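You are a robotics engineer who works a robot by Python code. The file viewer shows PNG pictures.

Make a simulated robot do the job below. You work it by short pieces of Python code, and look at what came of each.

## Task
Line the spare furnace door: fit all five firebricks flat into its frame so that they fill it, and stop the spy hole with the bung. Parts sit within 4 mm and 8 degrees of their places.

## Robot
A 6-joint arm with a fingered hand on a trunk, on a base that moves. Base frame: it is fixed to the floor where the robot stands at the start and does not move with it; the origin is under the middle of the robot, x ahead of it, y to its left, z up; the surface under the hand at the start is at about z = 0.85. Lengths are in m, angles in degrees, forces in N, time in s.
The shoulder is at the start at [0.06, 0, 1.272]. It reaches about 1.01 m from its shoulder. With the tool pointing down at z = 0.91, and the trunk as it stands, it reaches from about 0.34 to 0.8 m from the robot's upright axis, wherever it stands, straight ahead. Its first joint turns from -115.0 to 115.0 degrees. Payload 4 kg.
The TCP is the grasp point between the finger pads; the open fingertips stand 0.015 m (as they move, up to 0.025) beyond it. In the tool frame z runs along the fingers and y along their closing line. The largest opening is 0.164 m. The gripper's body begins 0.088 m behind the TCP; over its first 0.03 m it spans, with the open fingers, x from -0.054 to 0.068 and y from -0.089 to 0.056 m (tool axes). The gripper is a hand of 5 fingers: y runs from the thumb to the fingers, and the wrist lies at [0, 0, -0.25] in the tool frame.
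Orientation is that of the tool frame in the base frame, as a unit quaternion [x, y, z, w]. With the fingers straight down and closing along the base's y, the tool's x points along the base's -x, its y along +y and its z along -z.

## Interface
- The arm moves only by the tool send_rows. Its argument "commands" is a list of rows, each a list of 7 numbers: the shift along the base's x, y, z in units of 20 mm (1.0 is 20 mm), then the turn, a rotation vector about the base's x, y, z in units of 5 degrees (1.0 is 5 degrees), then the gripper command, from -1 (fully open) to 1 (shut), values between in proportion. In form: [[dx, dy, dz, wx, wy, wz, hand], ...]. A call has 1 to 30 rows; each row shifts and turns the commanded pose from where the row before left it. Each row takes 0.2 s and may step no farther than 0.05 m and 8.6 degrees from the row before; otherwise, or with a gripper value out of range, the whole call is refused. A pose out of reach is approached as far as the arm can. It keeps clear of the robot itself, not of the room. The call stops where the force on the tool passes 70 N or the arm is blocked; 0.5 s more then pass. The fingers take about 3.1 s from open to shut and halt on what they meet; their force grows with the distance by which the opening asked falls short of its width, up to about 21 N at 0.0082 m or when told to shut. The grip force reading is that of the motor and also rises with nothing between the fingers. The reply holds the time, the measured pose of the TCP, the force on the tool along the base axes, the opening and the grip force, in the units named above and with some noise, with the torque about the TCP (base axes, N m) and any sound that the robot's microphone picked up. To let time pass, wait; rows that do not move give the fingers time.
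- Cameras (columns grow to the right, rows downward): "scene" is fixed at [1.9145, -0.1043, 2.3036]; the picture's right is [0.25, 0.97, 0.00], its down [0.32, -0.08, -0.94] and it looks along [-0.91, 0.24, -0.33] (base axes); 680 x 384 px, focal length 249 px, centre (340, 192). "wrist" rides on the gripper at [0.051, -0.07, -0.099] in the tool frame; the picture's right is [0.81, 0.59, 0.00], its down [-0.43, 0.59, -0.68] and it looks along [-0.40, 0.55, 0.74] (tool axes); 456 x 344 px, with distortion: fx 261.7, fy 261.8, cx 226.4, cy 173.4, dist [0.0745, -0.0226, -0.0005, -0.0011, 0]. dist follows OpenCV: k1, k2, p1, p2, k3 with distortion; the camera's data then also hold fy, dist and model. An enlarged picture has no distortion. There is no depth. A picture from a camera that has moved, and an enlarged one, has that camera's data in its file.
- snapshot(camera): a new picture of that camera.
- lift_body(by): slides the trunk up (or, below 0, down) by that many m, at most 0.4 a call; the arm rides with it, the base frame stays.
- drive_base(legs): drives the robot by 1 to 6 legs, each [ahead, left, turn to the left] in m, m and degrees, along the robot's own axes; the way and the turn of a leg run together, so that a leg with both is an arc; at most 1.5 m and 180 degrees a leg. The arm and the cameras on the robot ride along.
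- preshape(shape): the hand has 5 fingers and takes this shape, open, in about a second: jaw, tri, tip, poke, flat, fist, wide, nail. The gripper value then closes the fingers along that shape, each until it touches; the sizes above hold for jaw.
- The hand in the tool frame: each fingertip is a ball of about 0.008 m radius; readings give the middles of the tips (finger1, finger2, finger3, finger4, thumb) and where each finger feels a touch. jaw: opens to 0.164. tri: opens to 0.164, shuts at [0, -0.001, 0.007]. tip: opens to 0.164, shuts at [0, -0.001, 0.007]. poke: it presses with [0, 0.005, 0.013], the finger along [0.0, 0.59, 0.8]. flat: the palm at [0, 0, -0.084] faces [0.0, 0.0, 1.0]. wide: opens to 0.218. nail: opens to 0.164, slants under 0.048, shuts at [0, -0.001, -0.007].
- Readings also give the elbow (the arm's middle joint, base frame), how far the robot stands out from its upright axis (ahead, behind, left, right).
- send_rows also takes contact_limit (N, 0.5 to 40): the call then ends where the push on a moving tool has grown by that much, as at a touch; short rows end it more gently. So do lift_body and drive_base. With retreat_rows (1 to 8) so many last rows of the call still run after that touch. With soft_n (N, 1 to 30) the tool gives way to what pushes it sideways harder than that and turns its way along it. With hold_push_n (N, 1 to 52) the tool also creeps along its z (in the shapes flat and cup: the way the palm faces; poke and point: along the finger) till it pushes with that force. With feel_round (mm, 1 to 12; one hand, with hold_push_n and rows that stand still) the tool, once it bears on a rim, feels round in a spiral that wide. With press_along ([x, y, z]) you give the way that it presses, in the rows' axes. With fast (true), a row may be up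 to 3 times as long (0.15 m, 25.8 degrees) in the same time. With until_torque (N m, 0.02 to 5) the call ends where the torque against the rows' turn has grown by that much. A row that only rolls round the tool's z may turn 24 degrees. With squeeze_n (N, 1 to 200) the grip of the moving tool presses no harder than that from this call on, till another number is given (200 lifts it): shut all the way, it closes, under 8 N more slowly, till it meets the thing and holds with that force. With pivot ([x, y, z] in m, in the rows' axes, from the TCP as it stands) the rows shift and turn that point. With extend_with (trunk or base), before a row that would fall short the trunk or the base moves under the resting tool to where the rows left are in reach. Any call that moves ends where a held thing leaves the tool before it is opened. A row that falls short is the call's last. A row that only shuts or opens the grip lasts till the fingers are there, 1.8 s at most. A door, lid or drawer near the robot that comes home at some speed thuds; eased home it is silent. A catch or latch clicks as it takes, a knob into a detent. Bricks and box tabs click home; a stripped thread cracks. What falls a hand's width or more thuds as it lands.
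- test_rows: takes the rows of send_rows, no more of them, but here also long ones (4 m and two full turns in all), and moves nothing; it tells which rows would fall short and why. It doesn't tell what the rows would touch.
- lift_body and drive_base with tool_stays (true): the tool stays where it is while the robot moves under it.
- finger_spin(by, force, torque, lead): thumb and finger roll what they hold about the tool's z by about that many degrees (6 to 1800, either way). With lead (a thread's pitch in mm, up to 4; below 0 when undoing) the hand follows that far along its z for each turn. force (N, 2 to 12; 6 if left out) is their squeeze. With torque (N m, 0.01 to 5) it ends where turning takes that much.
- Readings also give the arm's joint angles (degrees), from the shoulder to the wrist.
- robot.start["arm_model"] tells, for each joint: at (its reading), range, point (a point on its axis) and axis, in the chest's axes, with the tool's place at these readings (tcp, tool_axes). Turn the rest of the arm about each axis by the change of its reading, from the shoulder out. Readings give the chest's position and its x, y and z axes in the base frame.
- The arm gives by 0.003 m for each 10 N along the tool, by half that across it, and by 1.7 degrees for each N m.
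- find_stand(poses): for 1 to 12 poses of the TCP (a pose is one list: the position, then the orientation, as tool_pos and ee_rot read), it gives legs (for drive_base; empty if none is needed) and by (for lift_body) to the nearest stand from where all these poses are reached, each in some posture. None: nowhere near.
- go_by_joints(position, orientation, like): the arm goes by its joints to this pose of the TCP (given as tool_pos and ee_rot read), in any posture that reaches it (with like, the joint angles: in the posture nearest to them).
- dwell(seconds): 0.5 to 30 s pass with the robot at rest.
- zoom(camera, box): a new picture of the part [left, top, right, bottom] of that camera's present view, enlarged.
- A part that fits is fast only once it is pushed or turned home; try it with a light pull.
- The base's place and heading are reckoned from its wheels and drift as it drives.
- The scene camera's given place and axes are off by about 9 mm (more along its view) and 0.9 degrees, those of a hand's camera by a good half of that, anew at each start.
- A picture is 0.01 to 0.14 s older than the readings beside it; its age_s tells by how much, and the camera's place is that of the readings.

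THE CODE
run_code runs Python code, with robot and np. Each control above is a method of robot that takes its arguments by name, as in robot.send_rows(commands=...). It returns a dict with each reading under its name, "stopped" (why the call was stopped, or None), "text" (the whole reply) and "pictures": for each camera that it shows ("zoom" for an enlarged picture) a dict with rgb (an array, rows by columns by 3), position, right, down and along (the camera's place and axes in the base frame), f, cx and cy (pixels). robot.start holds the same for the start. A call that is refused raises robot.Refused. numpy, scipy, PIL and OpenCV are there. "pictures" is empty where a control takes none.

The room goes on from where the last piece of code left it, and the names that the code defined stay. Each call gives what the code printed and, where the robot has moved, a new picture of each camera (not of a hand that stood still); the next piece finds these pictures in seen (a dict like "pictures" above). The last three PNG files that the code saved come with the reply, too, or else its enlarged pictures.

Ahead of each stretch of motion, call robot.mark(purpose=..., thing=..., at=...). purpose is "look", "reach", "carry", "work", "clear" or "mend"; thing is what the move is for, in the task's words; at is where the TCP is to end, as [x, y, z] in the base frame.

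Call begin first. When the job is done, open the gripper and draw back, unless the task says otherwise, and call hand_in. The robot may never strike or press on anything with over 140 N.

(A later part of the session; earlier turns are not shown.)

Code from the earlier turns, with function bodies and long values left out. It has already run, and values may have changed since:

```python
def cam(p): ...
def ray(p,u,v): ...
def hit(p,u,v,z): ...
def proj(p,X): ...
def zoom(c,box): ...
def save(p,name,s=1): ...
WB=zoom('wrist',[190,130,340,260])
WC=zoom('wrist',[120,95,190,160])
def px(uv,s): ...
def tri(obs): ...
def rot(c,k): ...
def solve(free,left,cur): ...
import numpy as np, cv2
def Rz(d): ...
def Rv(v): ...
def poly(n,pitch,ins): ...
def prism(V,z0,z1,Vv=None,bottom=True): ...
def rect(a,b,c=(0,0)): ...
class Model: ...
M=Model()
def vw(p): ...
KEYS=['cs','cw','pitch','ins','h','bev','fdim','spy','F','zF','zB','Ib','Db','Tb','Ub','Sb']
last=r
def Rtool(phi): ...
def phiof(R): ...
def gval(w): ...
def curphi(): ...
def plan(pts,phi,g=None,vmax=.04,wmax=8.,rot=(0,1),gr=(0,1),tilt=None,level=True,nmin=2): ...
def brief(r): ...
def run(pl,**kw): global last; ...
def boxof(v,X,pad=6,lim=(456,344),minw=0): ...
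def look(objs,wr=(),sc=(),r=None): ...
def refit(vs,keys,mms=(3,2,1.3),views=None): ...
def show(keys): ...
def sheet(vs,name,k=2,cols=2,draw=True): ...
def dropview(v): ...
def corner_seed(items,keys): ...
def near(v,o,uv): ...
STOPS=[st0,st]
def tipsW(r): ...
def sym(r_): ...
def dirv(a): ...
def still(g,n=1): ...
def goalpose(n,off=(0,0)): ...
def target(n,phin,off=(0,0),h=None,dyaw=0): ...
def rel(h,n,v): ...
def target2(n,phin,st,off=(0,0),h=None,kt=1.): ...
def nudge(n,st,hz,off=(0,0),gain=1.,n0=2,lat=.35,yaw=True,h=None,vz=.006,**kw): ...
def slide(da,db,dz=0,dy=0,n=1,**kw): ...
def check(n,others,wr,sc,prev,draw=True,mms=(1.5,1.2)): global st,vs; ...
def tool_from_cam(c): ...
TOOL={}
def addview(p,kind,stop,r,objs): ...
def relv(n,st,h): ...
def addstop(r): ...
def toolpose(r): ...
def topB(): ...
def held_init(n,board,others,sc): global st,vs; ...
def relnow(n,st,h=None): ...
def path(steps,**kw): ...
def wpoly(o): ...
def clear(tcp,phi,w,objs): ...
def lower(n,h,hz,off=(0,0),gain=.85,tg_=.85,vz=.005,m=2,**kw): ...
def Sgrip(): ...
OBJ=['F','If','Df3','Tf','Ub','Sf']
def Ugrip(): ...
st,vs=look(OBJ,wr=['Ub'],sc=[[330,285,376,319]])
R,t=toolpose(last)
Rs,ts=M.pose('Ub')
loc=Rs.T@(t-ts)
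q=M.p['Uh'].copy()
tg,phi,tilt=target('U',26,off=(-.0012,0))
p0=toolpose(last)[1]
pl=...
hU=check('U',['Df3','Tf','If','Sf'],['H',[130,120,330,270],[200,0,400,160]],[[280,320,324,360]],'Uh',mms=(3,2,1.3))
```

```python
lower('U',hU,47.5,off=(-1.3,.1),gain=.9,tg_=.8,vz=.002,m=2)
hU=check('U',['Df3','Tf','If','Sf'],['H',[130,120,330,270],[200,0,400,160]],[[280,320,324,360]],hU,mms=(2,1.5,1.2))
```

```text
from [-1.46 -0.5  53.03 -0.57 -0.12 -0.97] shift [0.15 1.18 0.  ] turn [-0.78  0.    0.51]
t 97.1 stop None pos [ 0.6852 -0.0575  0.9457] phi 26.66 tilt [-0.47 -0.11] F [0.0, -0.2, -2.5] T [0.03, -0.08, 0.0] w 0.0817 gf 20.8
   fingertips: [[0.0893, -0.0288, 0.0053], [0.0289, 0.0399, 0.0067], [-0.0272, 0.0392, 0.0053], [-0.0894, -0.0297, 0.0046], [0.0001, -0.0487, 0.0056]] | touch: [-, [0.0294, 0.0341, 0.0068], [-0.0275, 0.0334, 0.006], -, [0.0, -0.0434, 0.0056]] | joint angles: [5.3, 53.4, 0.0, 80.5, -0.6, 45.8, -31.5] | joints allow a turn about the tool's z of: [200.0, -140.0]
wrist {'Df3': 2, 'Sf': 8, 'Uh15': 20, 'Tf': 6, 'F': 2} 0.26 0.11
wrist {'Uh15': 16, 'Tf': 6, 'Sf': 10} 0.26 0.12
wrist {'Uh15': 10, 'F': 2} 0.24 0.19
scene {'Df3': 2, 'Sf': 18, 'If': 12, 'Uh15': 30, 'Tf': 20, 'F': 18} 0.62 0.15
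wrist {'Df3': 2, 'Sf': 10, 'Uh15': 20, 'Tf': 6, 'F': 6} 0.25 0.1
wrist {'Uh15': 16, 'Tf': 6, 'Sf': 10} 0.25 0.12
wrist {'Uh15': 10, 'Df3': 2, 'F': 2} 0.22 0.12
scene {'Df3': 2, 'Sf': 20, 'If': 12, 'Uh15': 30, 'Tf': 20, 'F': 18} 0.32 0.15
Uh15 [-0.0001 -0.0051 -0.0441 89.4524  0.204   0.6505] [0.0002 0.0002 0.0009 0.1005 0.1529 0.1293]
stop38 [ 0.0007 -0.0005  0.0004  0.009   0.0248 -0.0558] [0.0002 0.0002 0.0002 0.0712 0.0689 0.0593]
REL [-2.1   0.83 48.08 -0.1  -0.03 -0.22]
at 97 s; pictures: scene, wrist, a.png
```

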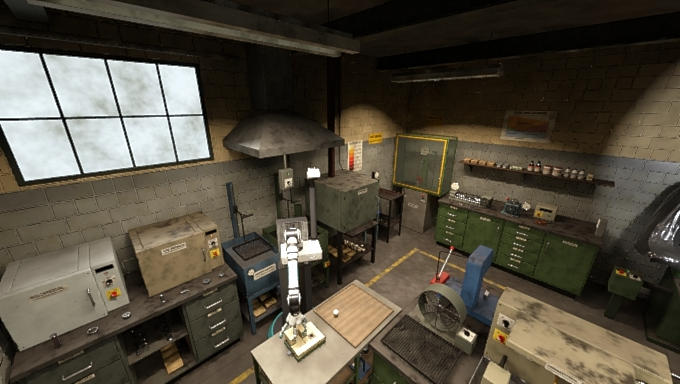

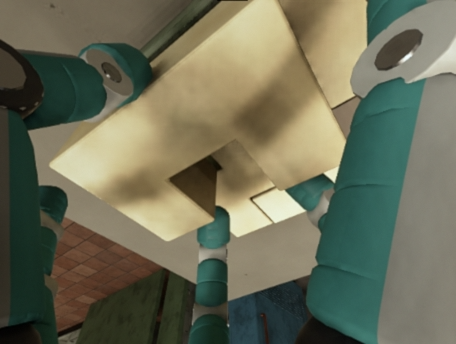

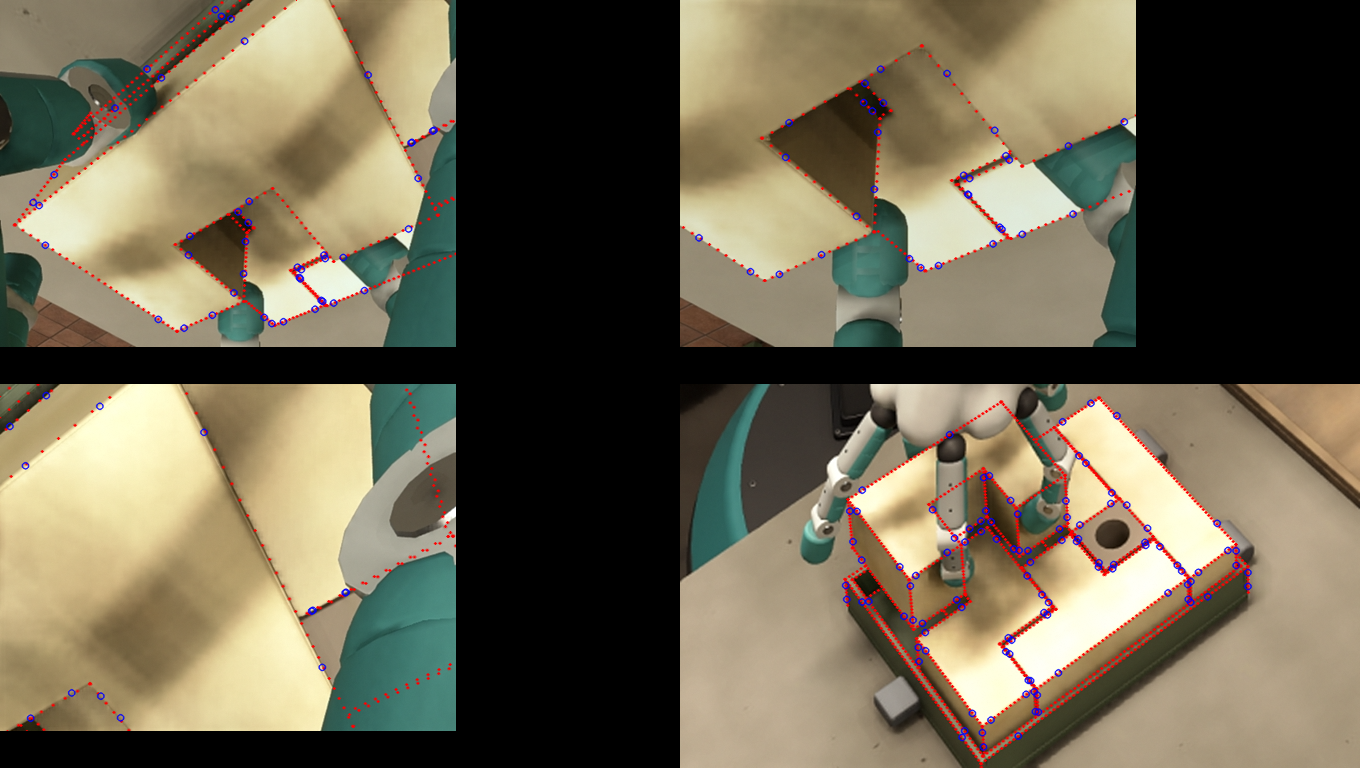

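```python
path([(.9,-.65,-1),(0,0,-2),(0,0,-3),(.4,0,-4.5),(.4,0,-5),(0,0,-5)],contact_limit=4)
hU=check('U',['Df3','Tf','If','Sf'],['H',[130,120,330,270],[200,0,400,160]],[[280,320,324,360]],hU,mms=(2,1.5,1.2))
```

```text
t 98.7 stop None pos [ 0.6882 -0.0593  0.9244] phi 26.66 tilt [-0.47 -0.11] F [-0.2, 0.0, -3.0] T [0.04, -0.05, 0.02] w 0.0815 gf 21.1
   fingertips: [[0.0893, -0.0288, 0.0053], [0.0291, 0.0393, 0.0064], [-0.0272, 0.0392, 0.0053], [-0.0894, -0.0297, 0.0046], [0.0001, -0.0487, 0.0056]] | touch: [-, [0.0281, 0.0339, 0.0076], [-0.0285, 0.0343, 0.0059], -, [-0.0006, -0.0454, 0.0056]] | joint angles: [5.2, 56.1, 0.0, 79.2, -0.6, 44.5, -31.4] | joints allow a turn about the tool's z of: [200.0, -140.0]
wrist {'Df3': 2, 'Sf': 8, 'Tf': 6, 'Uh16': 20, 'F': 4} 0.41 0.13
wrist {'Tf': 6, 'Uh16': 10, 'Sf': 10} 0.24 0.1
wrist {'Df3': 4, 'Uh16': 8, 'F': 2} 0.4 0.12
scene {'Df3': 2, 'Sf': 18, 'If': 12, 'Tf': 20, 'Uh16': 20, 'F': 18} 0.67 0.2
wrist {'Sf': 8, 'Df3': 4, 'Uh16': 22, 'Tf': 6} 0.24 0.11
wrist {'Tf': 6, 'Uh16': 14, 'Sf': 10} 0.28 0.14
wrist {'Df3': 6, 'Uh16': 10, 'F': 2} 0.37 0.11
scene {'Df3': 2, 'Sf': 18, 'If': 12, 'Tf': 20, 'Uh16': 24, 'F': 18} 0.37 0.21
Uh16 [ 0.0005 -0.0054 -0.0447 89.3834  0.1372  0.0236] [0.0002 0.0002 0.0009 0.1065 0.1618 0.1535]
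stop39 [ 0.0004  0.      0.0002  0.0157 -0.0036 -0.0774] [0.0002 0.0002 0.0002 0.0737 0.0709 0.0619]
REL [-0.3   0.06 26.25 -0.23  0.03  0.38]
at 99 s; pictures: scene, wrist, a.png
```

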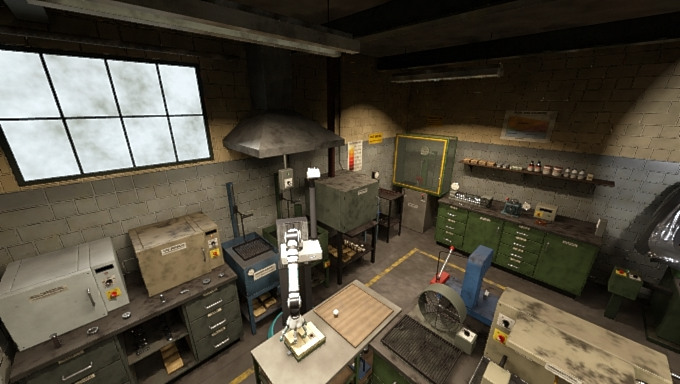

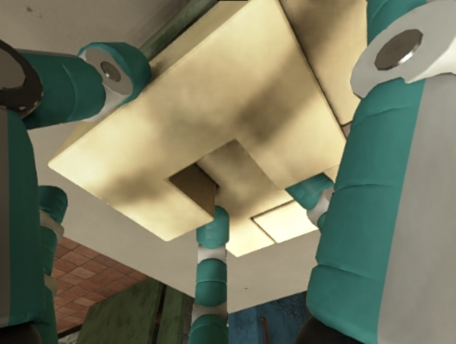

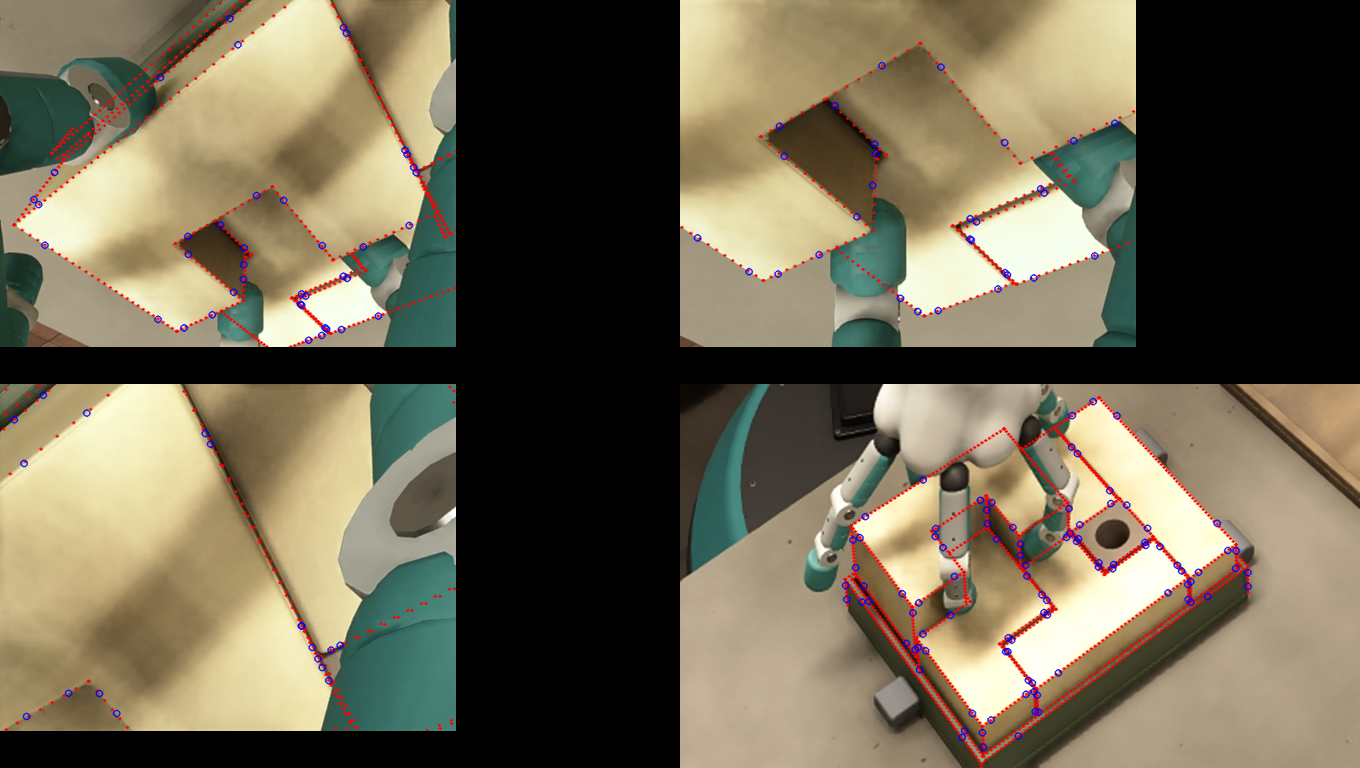

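```python
path([(.2,0,-2.5),(0,0,-3),(0,0,-2),(0,0,-1.5)],contact_limit=3.5)
hU=check('U',['Df3','Tf','If','Sf'],['H',[130,120,330,270]],[[280,320,324,360]],hU,mms=(2,1.5,1.2))
print(tipsW(last)[:,2]-M.p['zF'][0])
```

```text
t 99.9 stop None pos [ 0.6883 -0.059   0.9156] phi 26.66 tilt [-0.47 -0.11] F [0.4, -0.8, -2.9] T [0.01, -0.04, 0.01] w 0.0818 gf 20.9
   fingertips: [[0.0893, -0.0288, 0.0053], [0.0291, 0.0393, 0.0064], [-0.0272, 0.0392, 0.0053], [-0.0894, -0.0297, 0.0046], [0.0001, -0.0487, 0.0056]] | touch: [-, [0.0292, 0.0345, 0.0066], [-0.0284, 0.0326, 0.0057], -, [0.0002, -0.0443, 0.0062]] | joint angles: [5.3, 57.0, 0.0, 78.8, -0.6, 44.0, -31.5] | joints allow a turn about the tool's z of: [200.0, -140.0]
wrist {'Uh17': 22, 'Df3': 4, 'Sf': 6, 'Tf': 8, 'F': 4} 0.53 0.13
wrist {'Uh17': 14, 'Tf': 6, 'Sf': 10} 0.54 0.14
scene {'Uh17': 18, 'Df3': 4, 'Sf': 20, 'If': 12, 'Tf': 20, 'F': 18} 0.66 0.24
wrist {'Uh17': 22, 'Df3': 6, 'Sf': 6, 'Tf': 6, 'F': 4} 0.36 0.12
wrist {'Uh17': 14, 'Tf': 6, 'Sf': 10} 0.27 0.13
scene {'Uh17': 26, 'Df3': 2, 'Sf': 20, 'If': 12, 'Tf': 18, 'F': 18} 0.4 0.2
Uh17 [ 0.0004 -0.0052 -0.0448 89.445   0.4156  0.1604] [0.0002 0.0002 0.0009 0.1118 0.1757 0.1481]
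stop40 [-0.0004  0.0006 -0.0008  0.0759  0.0062  0.0066] [0.0002 0.0002 0.0002 0.071  0.0702 0.0641]
REL [-0.73 -0.57 18.73 -0.07 -0.29  0.2 ]
[0.0577 0.0568 0.0583 0.0595 0.058 ]
at 100 s; pictures: scene, wrist, a.png
```

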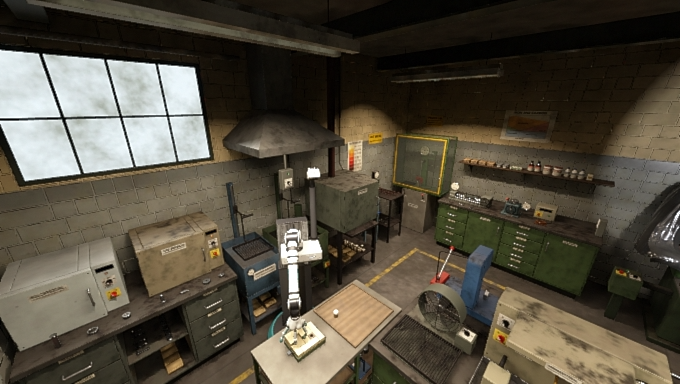

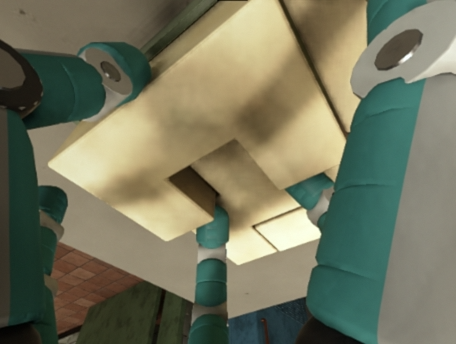

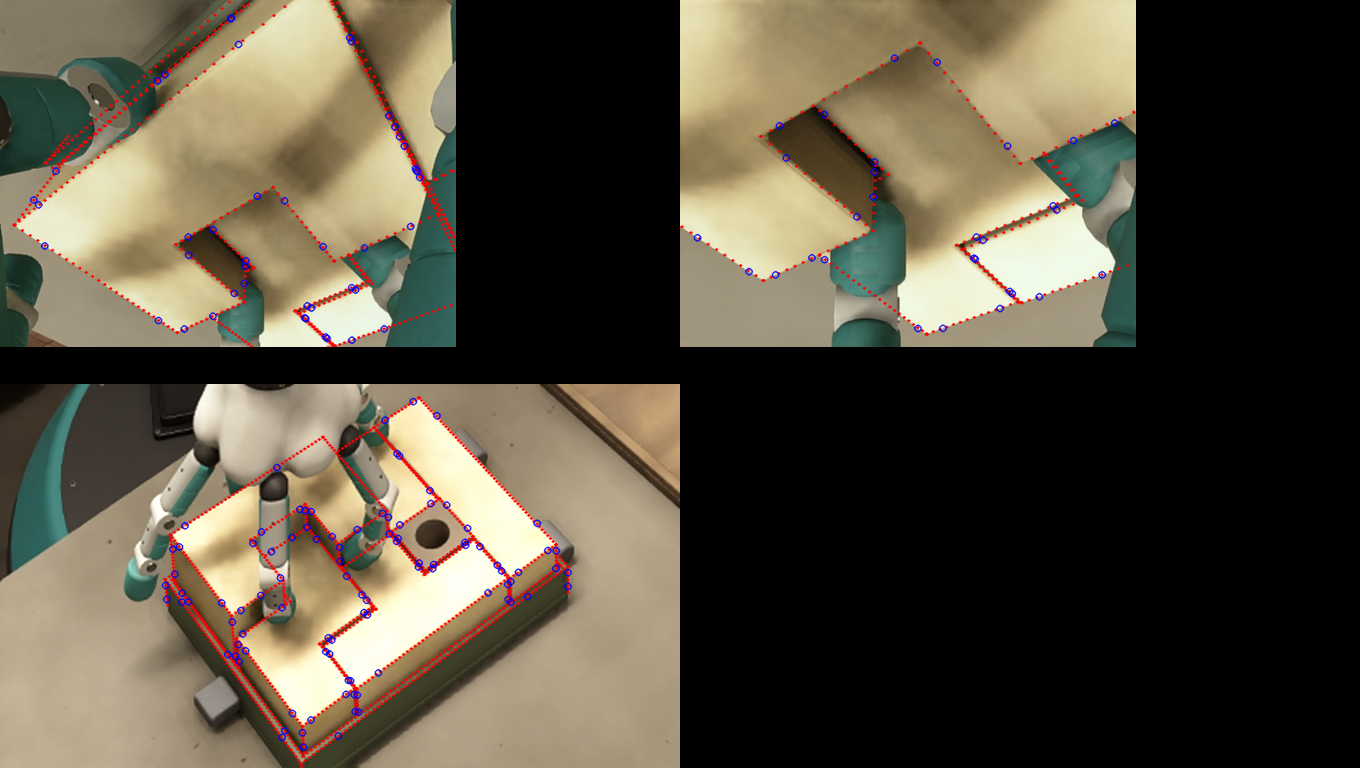

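```python
path([(0,0,-1.3)])
robot.mark(purpose='clear',thing='U-shaped firebrick',at=(toolpose(last)[1]+[0,0,.05]).tolist())
run(still(gval(.100)))
M.add('Uf',[-.04,-.04,0],[.005,.005,3]);KEYS.append('Uf');OBJ=['F','If','Df3','Tf','Uf','Sf']
st,vs=look(OBJ,wr=['Uf'],sc=[[280,320,324,360]]);STOPS.append(st)
refit(vs,KEYS+STOPS,(2.5,1.3));show(['Df3','Tf','If','Sf','Uf']);M.draw(vs[0],'a.png');M.draw(vs[1],'b.png')
BZ=zoom('scene',[329,306,344,320]);save(BZ,'c.png',2)
```

```text
t 100.5 stop None pos [ 0.6885 -0.0578  0.9152] phi 26.50 tilt [-0.34 -0.33] F [-0.3, -0.4, 1.8] T [0.2, -0.11, 0.02] w 0.0819 gf 20.7
   fingertips: [[0.0893, -0.0288, 0.0053], [0.0288, 0.0392, 0.0062], [-0.0288, 0.0381, 0.0053], [-0.0894, -0.0297, 0.0046], [-0.0004, -0.05, 0.0063]] | touch: [-, [0.0281, 0.0343, 0.0082], [-0.0289, 0.0331, 0.0069], -, [-0.0001, -0.0449, 0.0059]] | joint angles: [5.3, 57.1, 0.0, 78.7, -0.3, 43.8, -31.7] | joints allow a turn about the tool's z of: [200.0, -140.0]
t 102.6 stop None pos [ 0.6889 -0.0579  0.9153] phi 26.66 tilt [-0.32 -0.07] F [-0.2, 0.3, 0.9] T [0.04, 0.02, -0.01] w 0.1011 gf 0.0
   mean force: [-0.31, -0.2, -0.03] | fingertips: [[0.112, -0.0358, -0.0111], [0.0362, 0.0495, 0.0061], [-0.0338, 0.047, 0.0067], [-0.1127, -0.0369, -0.0107], [0.0003, -0.0577, 0.0052]] | touch: [-, [0.0412, 0.0497, 0.0161], -, -, -] | joint angles: [5.3, 57.2, 0.0, 78.5, -0.3, 44.1, -31.7] | joints allow a turn about the tool's z of: [200.0, -140.0]
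wrist {'Df3': 4, 'Sf': 12, 'Tf': 8, 'Uf': 16, 'F': 8} 0.5 0.19
scene {'Df3': 4, 'Sf': 20, 'If': 12, 'Tf': 20, 'Uf': 18, 'F': 18} 0.39 0.16
Df3 [-0.0389  0.0395 -0.07  ] [0.0001 0.0001 0.098 ]
Tf [ 0.04   -0.0003  0.0688] [0.0001 0.     0.0362]
If [0.0009 0.0784 0.3027] [0.0001 0.0001 0.0585]
Sf [ 0.0189 -0.0592  0.0191] [0.0001 0.0001 0.0513]
Uf [-0.0394 -0.0395 -0.0018] [0.0001 0.0001 0.1298]
at 103 s; pictures: scene, wrist, a.png, b.png, c.png
```

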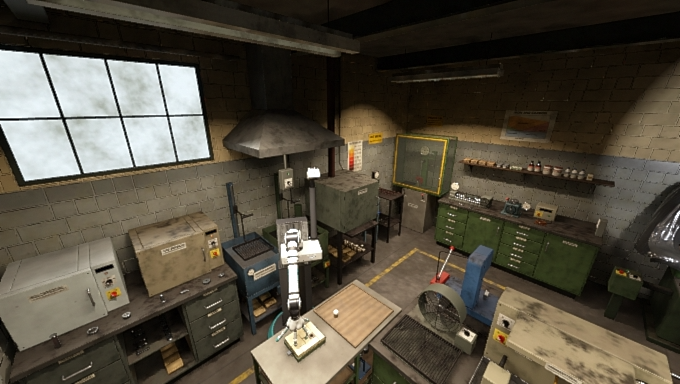

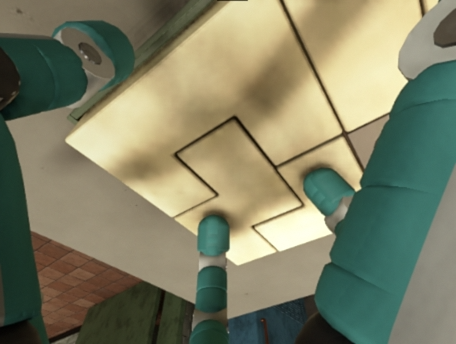

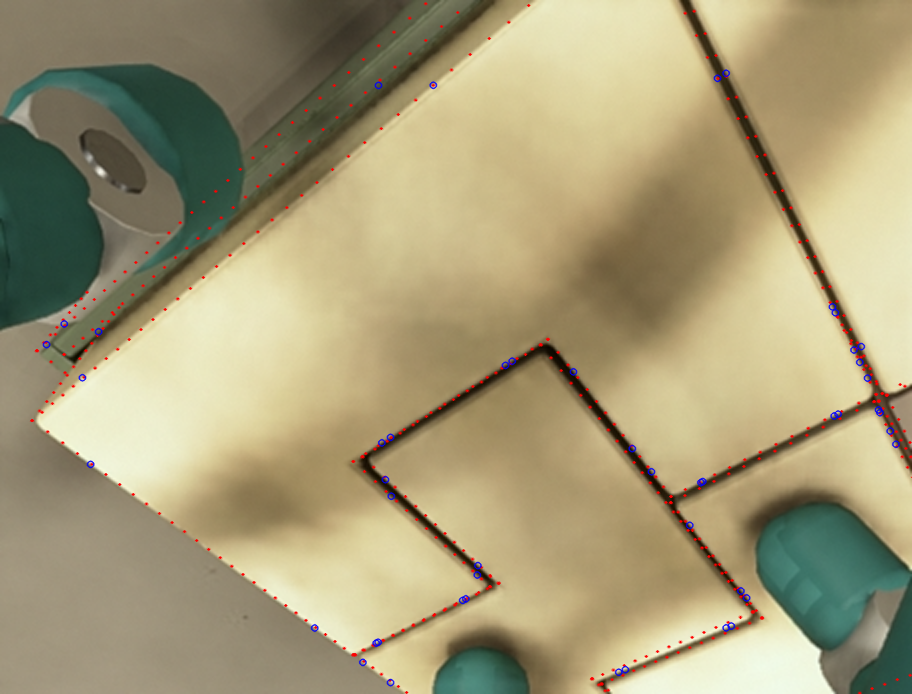

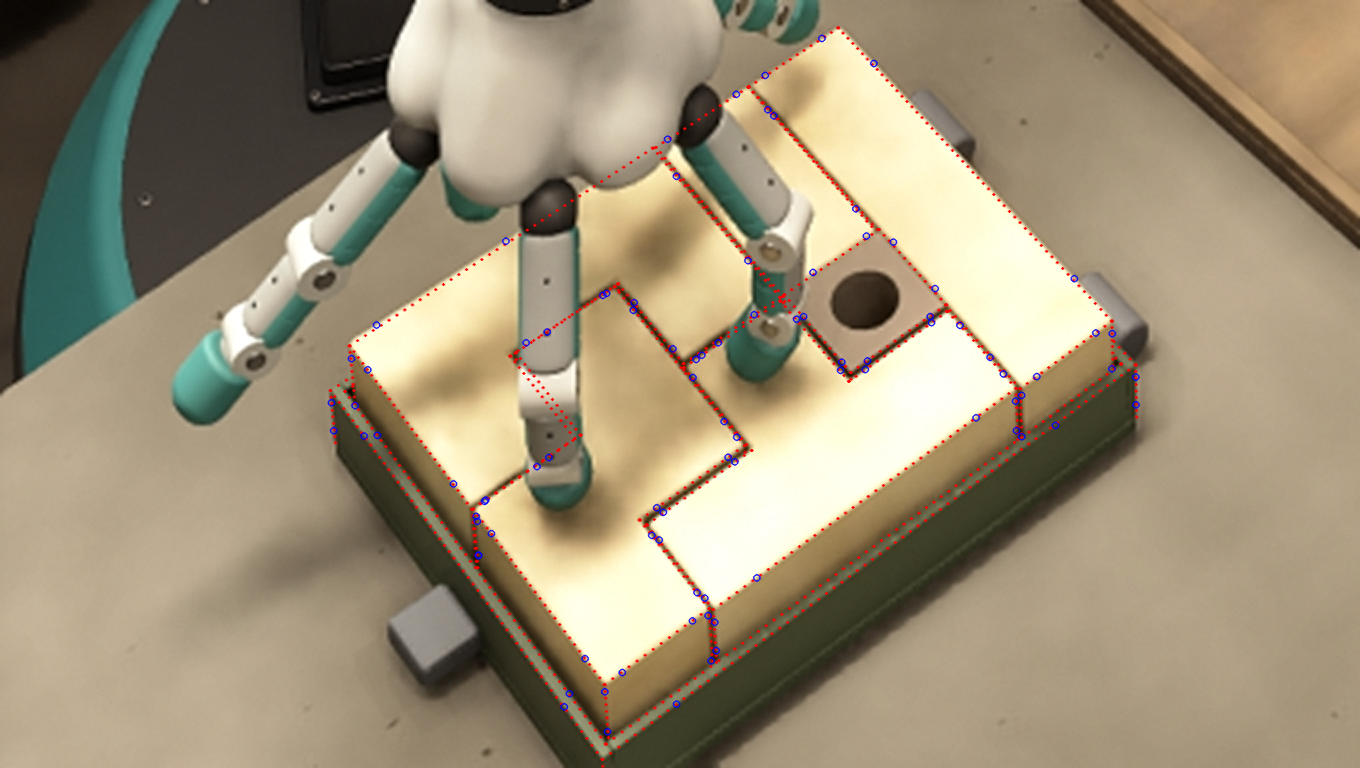

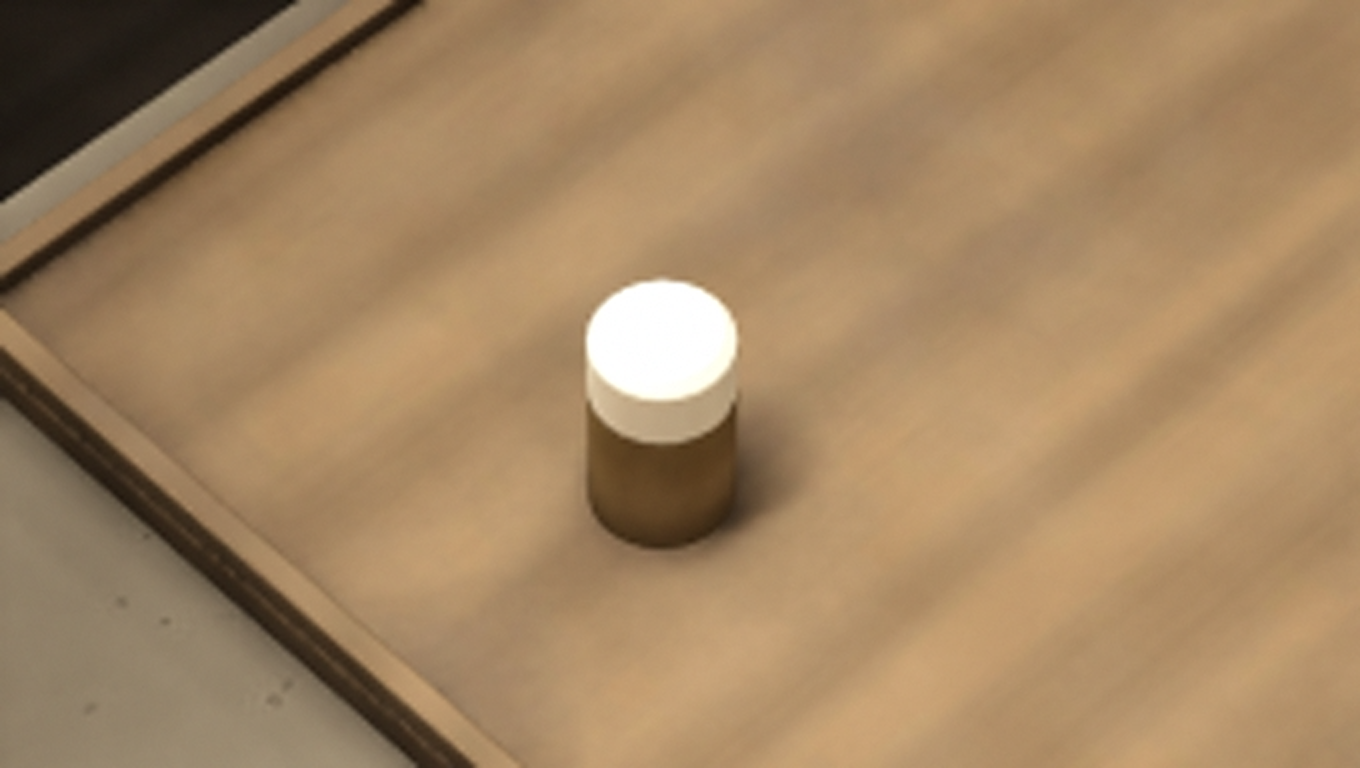

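```python
vB=dict(rgb=BZ['rgb'],cam=cam(BZ),kind='scene',stop=st,tool=TOOL[st],objs=[])
def triM(obs):
    A=np.zeros((3,3));b=np.zeros(3);L=[]
    for v,uv in obs:
        o,d=M.ray(v,*uv);Q=np.eye(3)-np.outer(d,d);A+=Q;b+=Q@o;L.append((Q,o))
    X=np.linalg.solve(A,b);return X,[round(np.linalg.norm(Q@(X-o))*1000,2) for Q,o in L]
Bt,e=triM([(vB,px((662,339),2)),(vw(WB),px((902,317),3))]);print(Bt,e,Bt[2]-M.p['zB'][0])
o,d=M.ray(vB,*px((662,339),2));a=M.hit(vB,*px((586,339),2),Bt[2]);b=M.hit(vB,*px((738,339),2),Bt[2]);rad=np.linalg.norm(a-b)/2;print('head dia',2*rad)
fr=Bt-rad*np.r_[d[:2],0]/np.linalg.norm(d[:2])
for dz in(0,.01,.012,.014,.016,.04,.045,.048): print(dz,(M.proj(vB,fr-[0,0,dz])[0][0]+.5)*2-.5)
hole=goalpose('D')*0+M.pose('F')[1]+M.pose('F')[0]@np.array([.02+M.p['spy'][2],.04+M.p['spy'][3],M.p['spy'][1]]);print('hole',hole)
v=vw(WC);pts=np.array([M.hit(v,*px(q,3),hole[2]) for q in[(487,630),(500,583),(545,556),(590,551),(660,571),(705,612),(722,665),(705,715),(665,738),(615,743),(545,718)]])
print(np.linalg.norm(pts[:,:2]-hole[:2],axis=1)*1000)
```

```text
[0.5524 0.2362 0.8999] [np.float64(0.09), np.float64(0.09)] 0.04286307227373254
head dia 0.034080373399794535
0 [661.8771 399.3139]
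0.01 [661.9457 434.3443]
0.012 [661.9594 441.3345]
0.014 [661.973  448.3195]
0.016 [661.9867 455.2993]
0.04 [662.1498 538.6492]
0.045 [662.1836 555.9197]
0.048 [662.2039 566.2665]
hole [0.7023 0.0373 0.8993]
[11.4674 11.5564 11.1996 11.1339 11.3534 11.4857 11.5848 11.9712 11.8673 11.8363 11.5979]
at 103 s; pictures: none, as the robot has not moved
```

```python
tg=np.array([Bt[0],Bt[1],Bt[2]+.0012]);phi=0.
robot.mark(purpose='reach',thing='bung',at=tg.tolist())
p0=toolpose(last)[1]
pl=plan([p0+[0,0,.045],p0+[0,0,.075],tg+[.01,-.03,.10],tg+[0,0,.08],tg+[0,0,.036]],phi,gval(.056),vmax=.038,rot=(.18,.88),gr=(.22,.75))
print(len(pl[0]),robot.test_rows(commands=pl[0])['text']);print((np.cumsum(np.array(pl[0])[:,:6],0)*[20,20,20,5,5,5]).round(0)[:6])
run(pl)
st,vs=look(OBJ,sc=[[283,320,329,364]]);STOPS.append(st);refit(vs,KEYS+STOPS,(1.5,));show(['Df3','Tf','If','Sf','Uf'])
def pic(kind,box):
    p=zoom(kind,box);return dict(rgb=p['rgb'],cam=cam(p),kind=kind,stop=st,tool=TOOL[st],objs=[])
def ring(c,r,n=36,R=np.eye(3)):
    a=np.linspace(0,2*np.pi,n,endpoint=False);return c+np.stack([r*np.cos(a),r*np.sin(a),0*a],1)@R.T
v1=pic('wrist',[150,40,300,170]);v2=pic('scene',[326,303,346,321])
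ex=np.r_[ring(Bt,.017),ring(Bt-[0,0,.012],.017)]
M.draw(v1,'a.png',2,ex);M.draw(v2,'b.png',1,ex);M.draw(vs[0],'c.png',2)
```

```text
13 every row is in reach
fingertips at the last pose, as now bent (base frame): [[0.514, 0.347, 0.946], [0.6, 0.271, 0.929], [0.597, 0.201, 0.928], [0.513, 0.122, 0.947], [0.492, 0.235, 0.929]]
[[ -0.   0.   7.   0.   0.   0.]
 [ -2.   4.  25.   0.   0.   0.]
 [-13.  27.  45.   0.   0.  -1.]
 [-28.  59.  57.   0.   0.  -4.]
 [-44.  92.  63.   0.   0.  -7.]
 [-60. 125.  67.   0.   0. -10.]]
t 105.7 stop None pos [0.5496 0.2374 0.9337] phi -0.00 tilt [-0.24  0.08] F [-0.2, 0.1, -0.2] T [-0.01, 0.01, 0.01] w 0.0549 gf 0.0
   fingertips: [[0.1129, -0.0367, -0.0105], [0.021, 0.0293, 0.007], [-0.0205, 0.0282, 0.0064], [-0.1127, -0.0369, -0.0107], [-0.0003, -0.0359, 0.007]] | joint angles: [-25.8, 45.0, 0.0, 99.7, -0.4, 35.4, 25.9] | joints allow a turn about the tool's z of: [140.0, -190.0]
scene {'Df3': 6, 'Sf': 20, 'If': 12, 'Tf': 20, 'Uf': 18, 'F': 18} 0.37 0.16
Df3 [-0.039   0.0395 -0.06  ] [0.0001 0.0001 0.0933]
Tf [ 0.04   -0.0003  0.0692] [0.0001 0.     0.0355]
If [0.0008 0.0784 0.3043] [0.0001 0.0001 0.0557]
Sf [ 0.0189 -0.0592  0.0192] [0.0001 0.0001 0.0486]
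Uf [-0.0394 -0.0396 -0.0322] [0.0001 0.0001 0.1066]
at 106 s; pictures: scene, wrist, a.png, b.png, c.png
```

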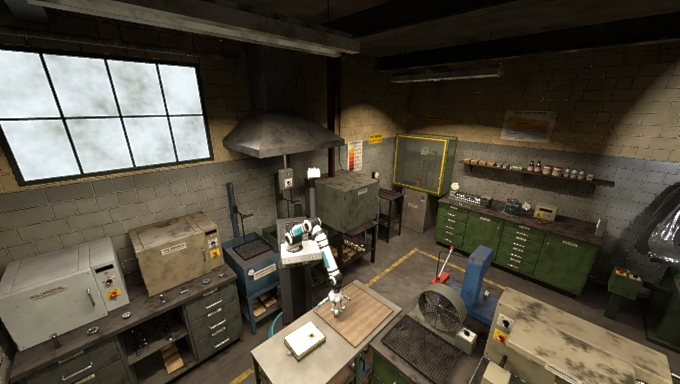

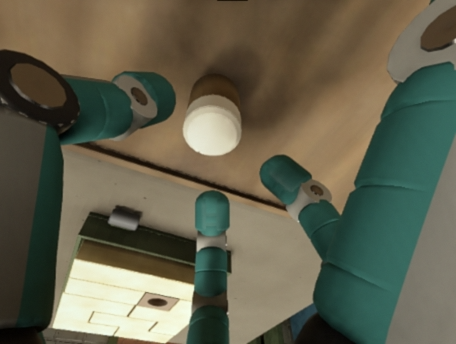

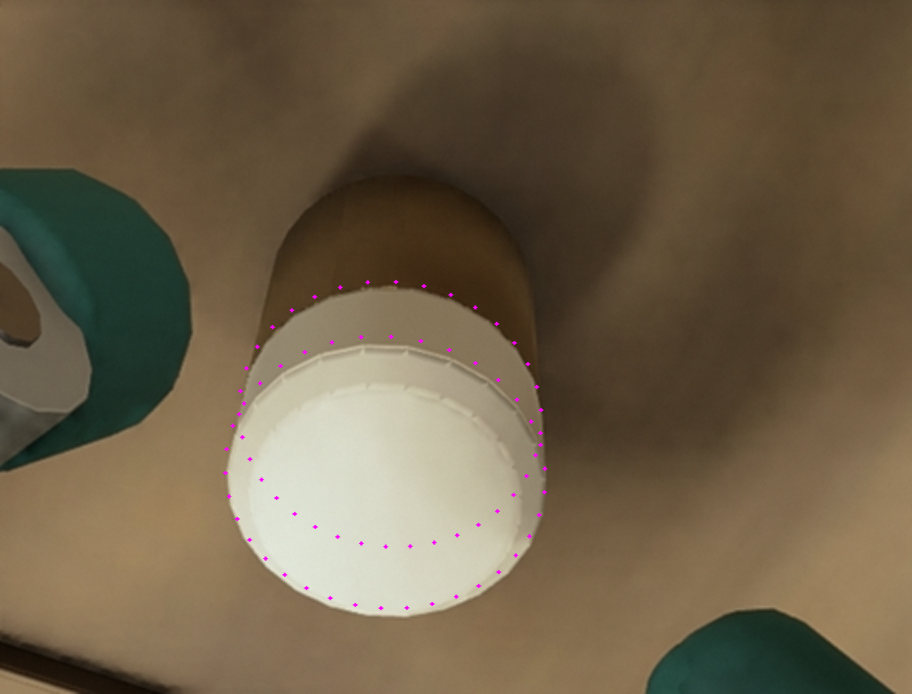

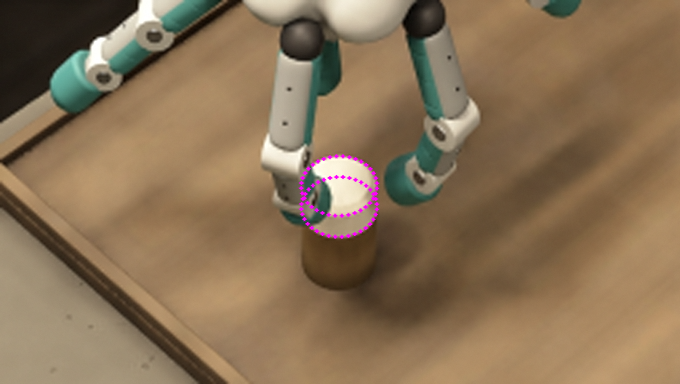

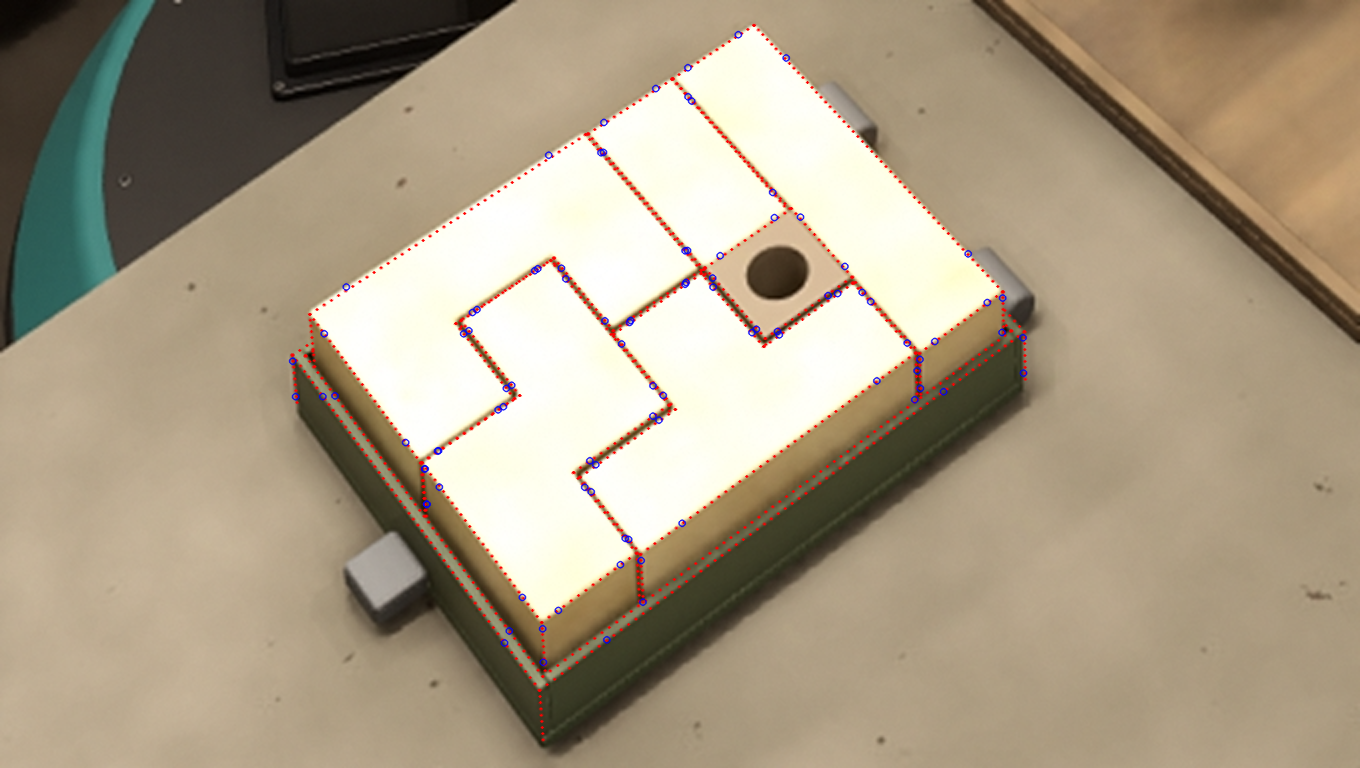

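```python
R,t=toolpose(last);print(t,M.hit(v1,*px((386,480),2),Bt[2])-Bt)
tg=np.array([Bt[0]+.0003,Bt[1]-.0003,Bt[2]+.0012])
run(plan([tg+[0,0,.022],tg],0.,gval(.052),vmax=.012),contact_limit=5)
st=addstop(last);STOPS.append(st);print(toolpose(last)[1])
if not last['stopped'] and abs(last['ft_force'][2])<3:
    run(still(1.,3),squeeze_n=10)
    st=addstop(last);STOPS.append(st)
    v1=pic('wrist',[130,70,310,230]);v2=pic('scene',[326,303,346,321]);M.draw(v1,'a.png',2,ex);M.draw(v2,'b.png',2)
```

```text
[0.5509 0.2369 0.9344] [-0.0001  0.0002  0.    ]
t 107.6 stop None pos [0.5527 0.2365 0.9015] phi 0.16 tilt [0.08 0.08] F [0.1, -0.2, -0.7] T [0.0, -0.03, 0.03] w 0.0521 gf 0.0
   fingertips: [[0.1129, -0.0367, -0.0105], [0.0196, 0.0284, 0.0073], [-0.0192, 0.0281, 0.0076], [-0.1127, -0.0369, -0.0107], [-0.0011, -0.0343, 0.0075]] | joint angles: [-25.4, 49.2, 0.0, 98.3, 0.3, 32.5, 24.9] | joints allow a turn about the tool's z of: [140.0, -190.0]
[0.5531 0.2351 0.9012]
t 109.7 stop None pos [0.5525 0.2367 0.9011] phi 0.16 tilt [0.08 0.08] F [0.0, 0.2, 0.5] T [0.02, 0.03, 0.01] w 0.0301 gf 9.8
   mean force: [0.03, 0.1, 0.23] | fingertips: [[0.0972, -0.0315, 0.001], [0.0133, 0.0175, 0.0067], [-0.0132, 0.0177, 0.0073], [-0.0973, -0.0317, 0.001], [0.0001, -0.0218, 0.0054]] | touch: [-, [0.0089, 0.0131, 0.0056], [-0.0105, 0.0125, 0.0067], -, [0.0002, -0.0173, 0.0059]] | joint angles: [-25.4, 49.2, 0.0, 98.3, 0.3, 32.4, 25.0] | joints allow a turn about the tool's z of: [140.0, -190.0]
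at 110 s; pictures: scene, wrist, a.png, b.png
```

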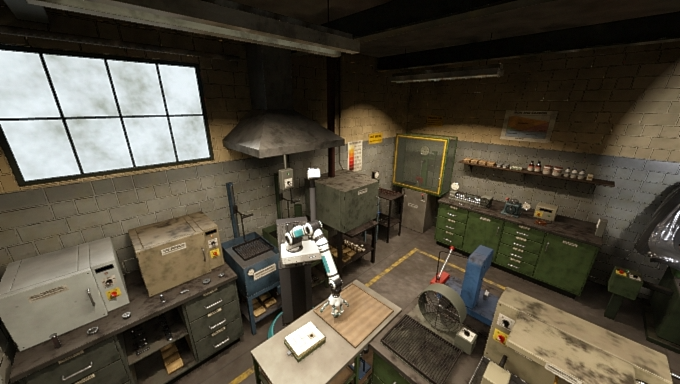

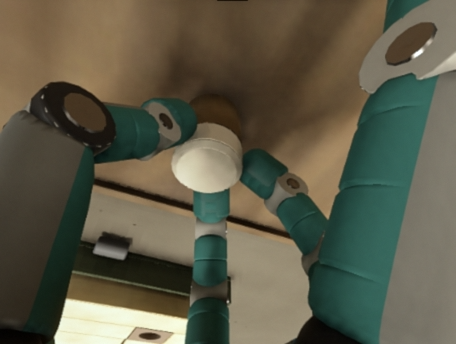

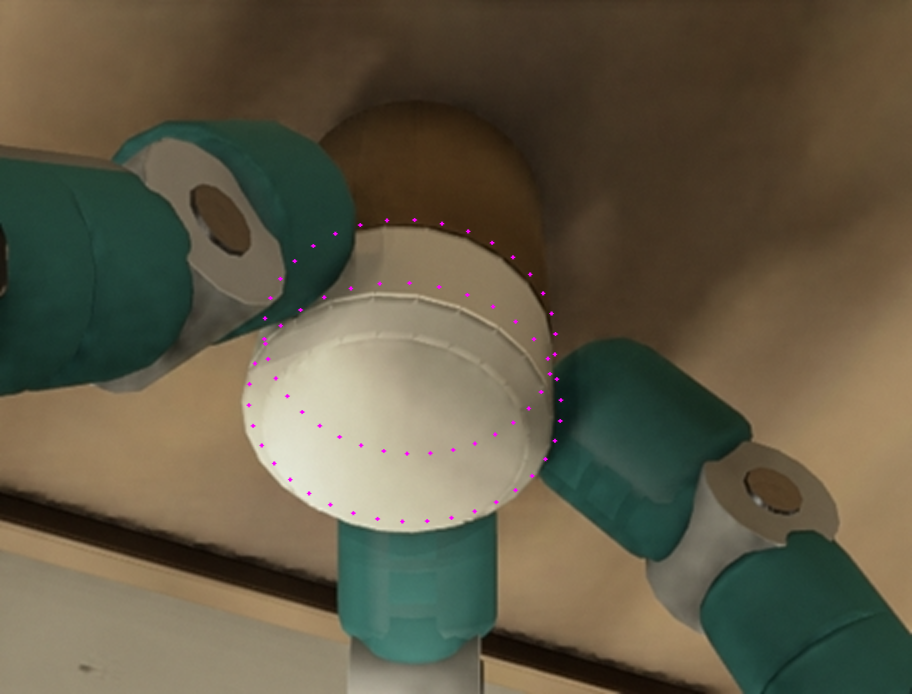

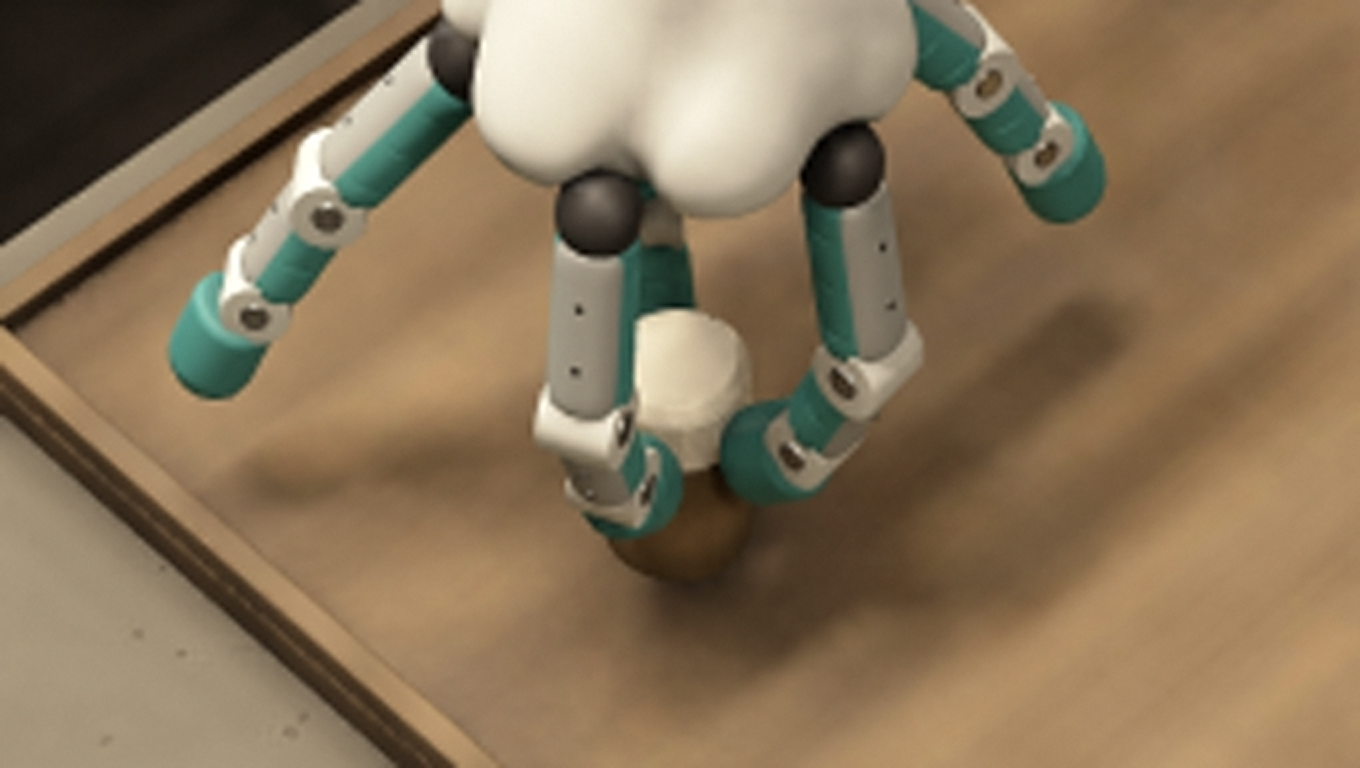

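```python
robot.mark(purpose='carry',thing='bung',at=[float(hole[0]),float(hole[1]),float(hole[2]+.016)])
path([(0,0,4)]+[(0,0,8)]*5,contact_limit=6)
st=addstop(last);STOPS.append(st);print(toolpose(last)[1])
v1=pic('wrist',[130,50,310,210]);v2=pic('scene',[326,301,346,321]);M.draw(v1,'a.png',2);M.draw(v2,'b.png',2)
```

```text
t 112.0 stop None pos [0.5525 0.2343 0.9462] phi 0.16 tilt [0.08 0.08] F [0.2, 1.4, 0.1] T [-0.01, 0.01, 0.0] w 0.0294 gf 9.5
   fingertips: [[0.089, -0.029, 0.0043], [0.0133, 0.0175, 0.0067], [-0.014, 0.0182, 0.0078], [-0.0888, -0.0286, 0.0051], [0.0001, -0.0218, 0.0054]] | touch: [-, [0.0091, 0.0132, 0.0065], [-0.0113, 0.0133, 0.0075], -, [0.0001, -0.0171, 0.0055]] | joint angles: [-25.3, 43.6, 0.0, 100.1, 0.3, 36.3, 24.9] | joints allow a turn about the tool's z of: [140.0, -190.0]
[0.5528 0.2349 0.9463]
at 112 s; pictures: scene, wrist, a.png, b.png
```

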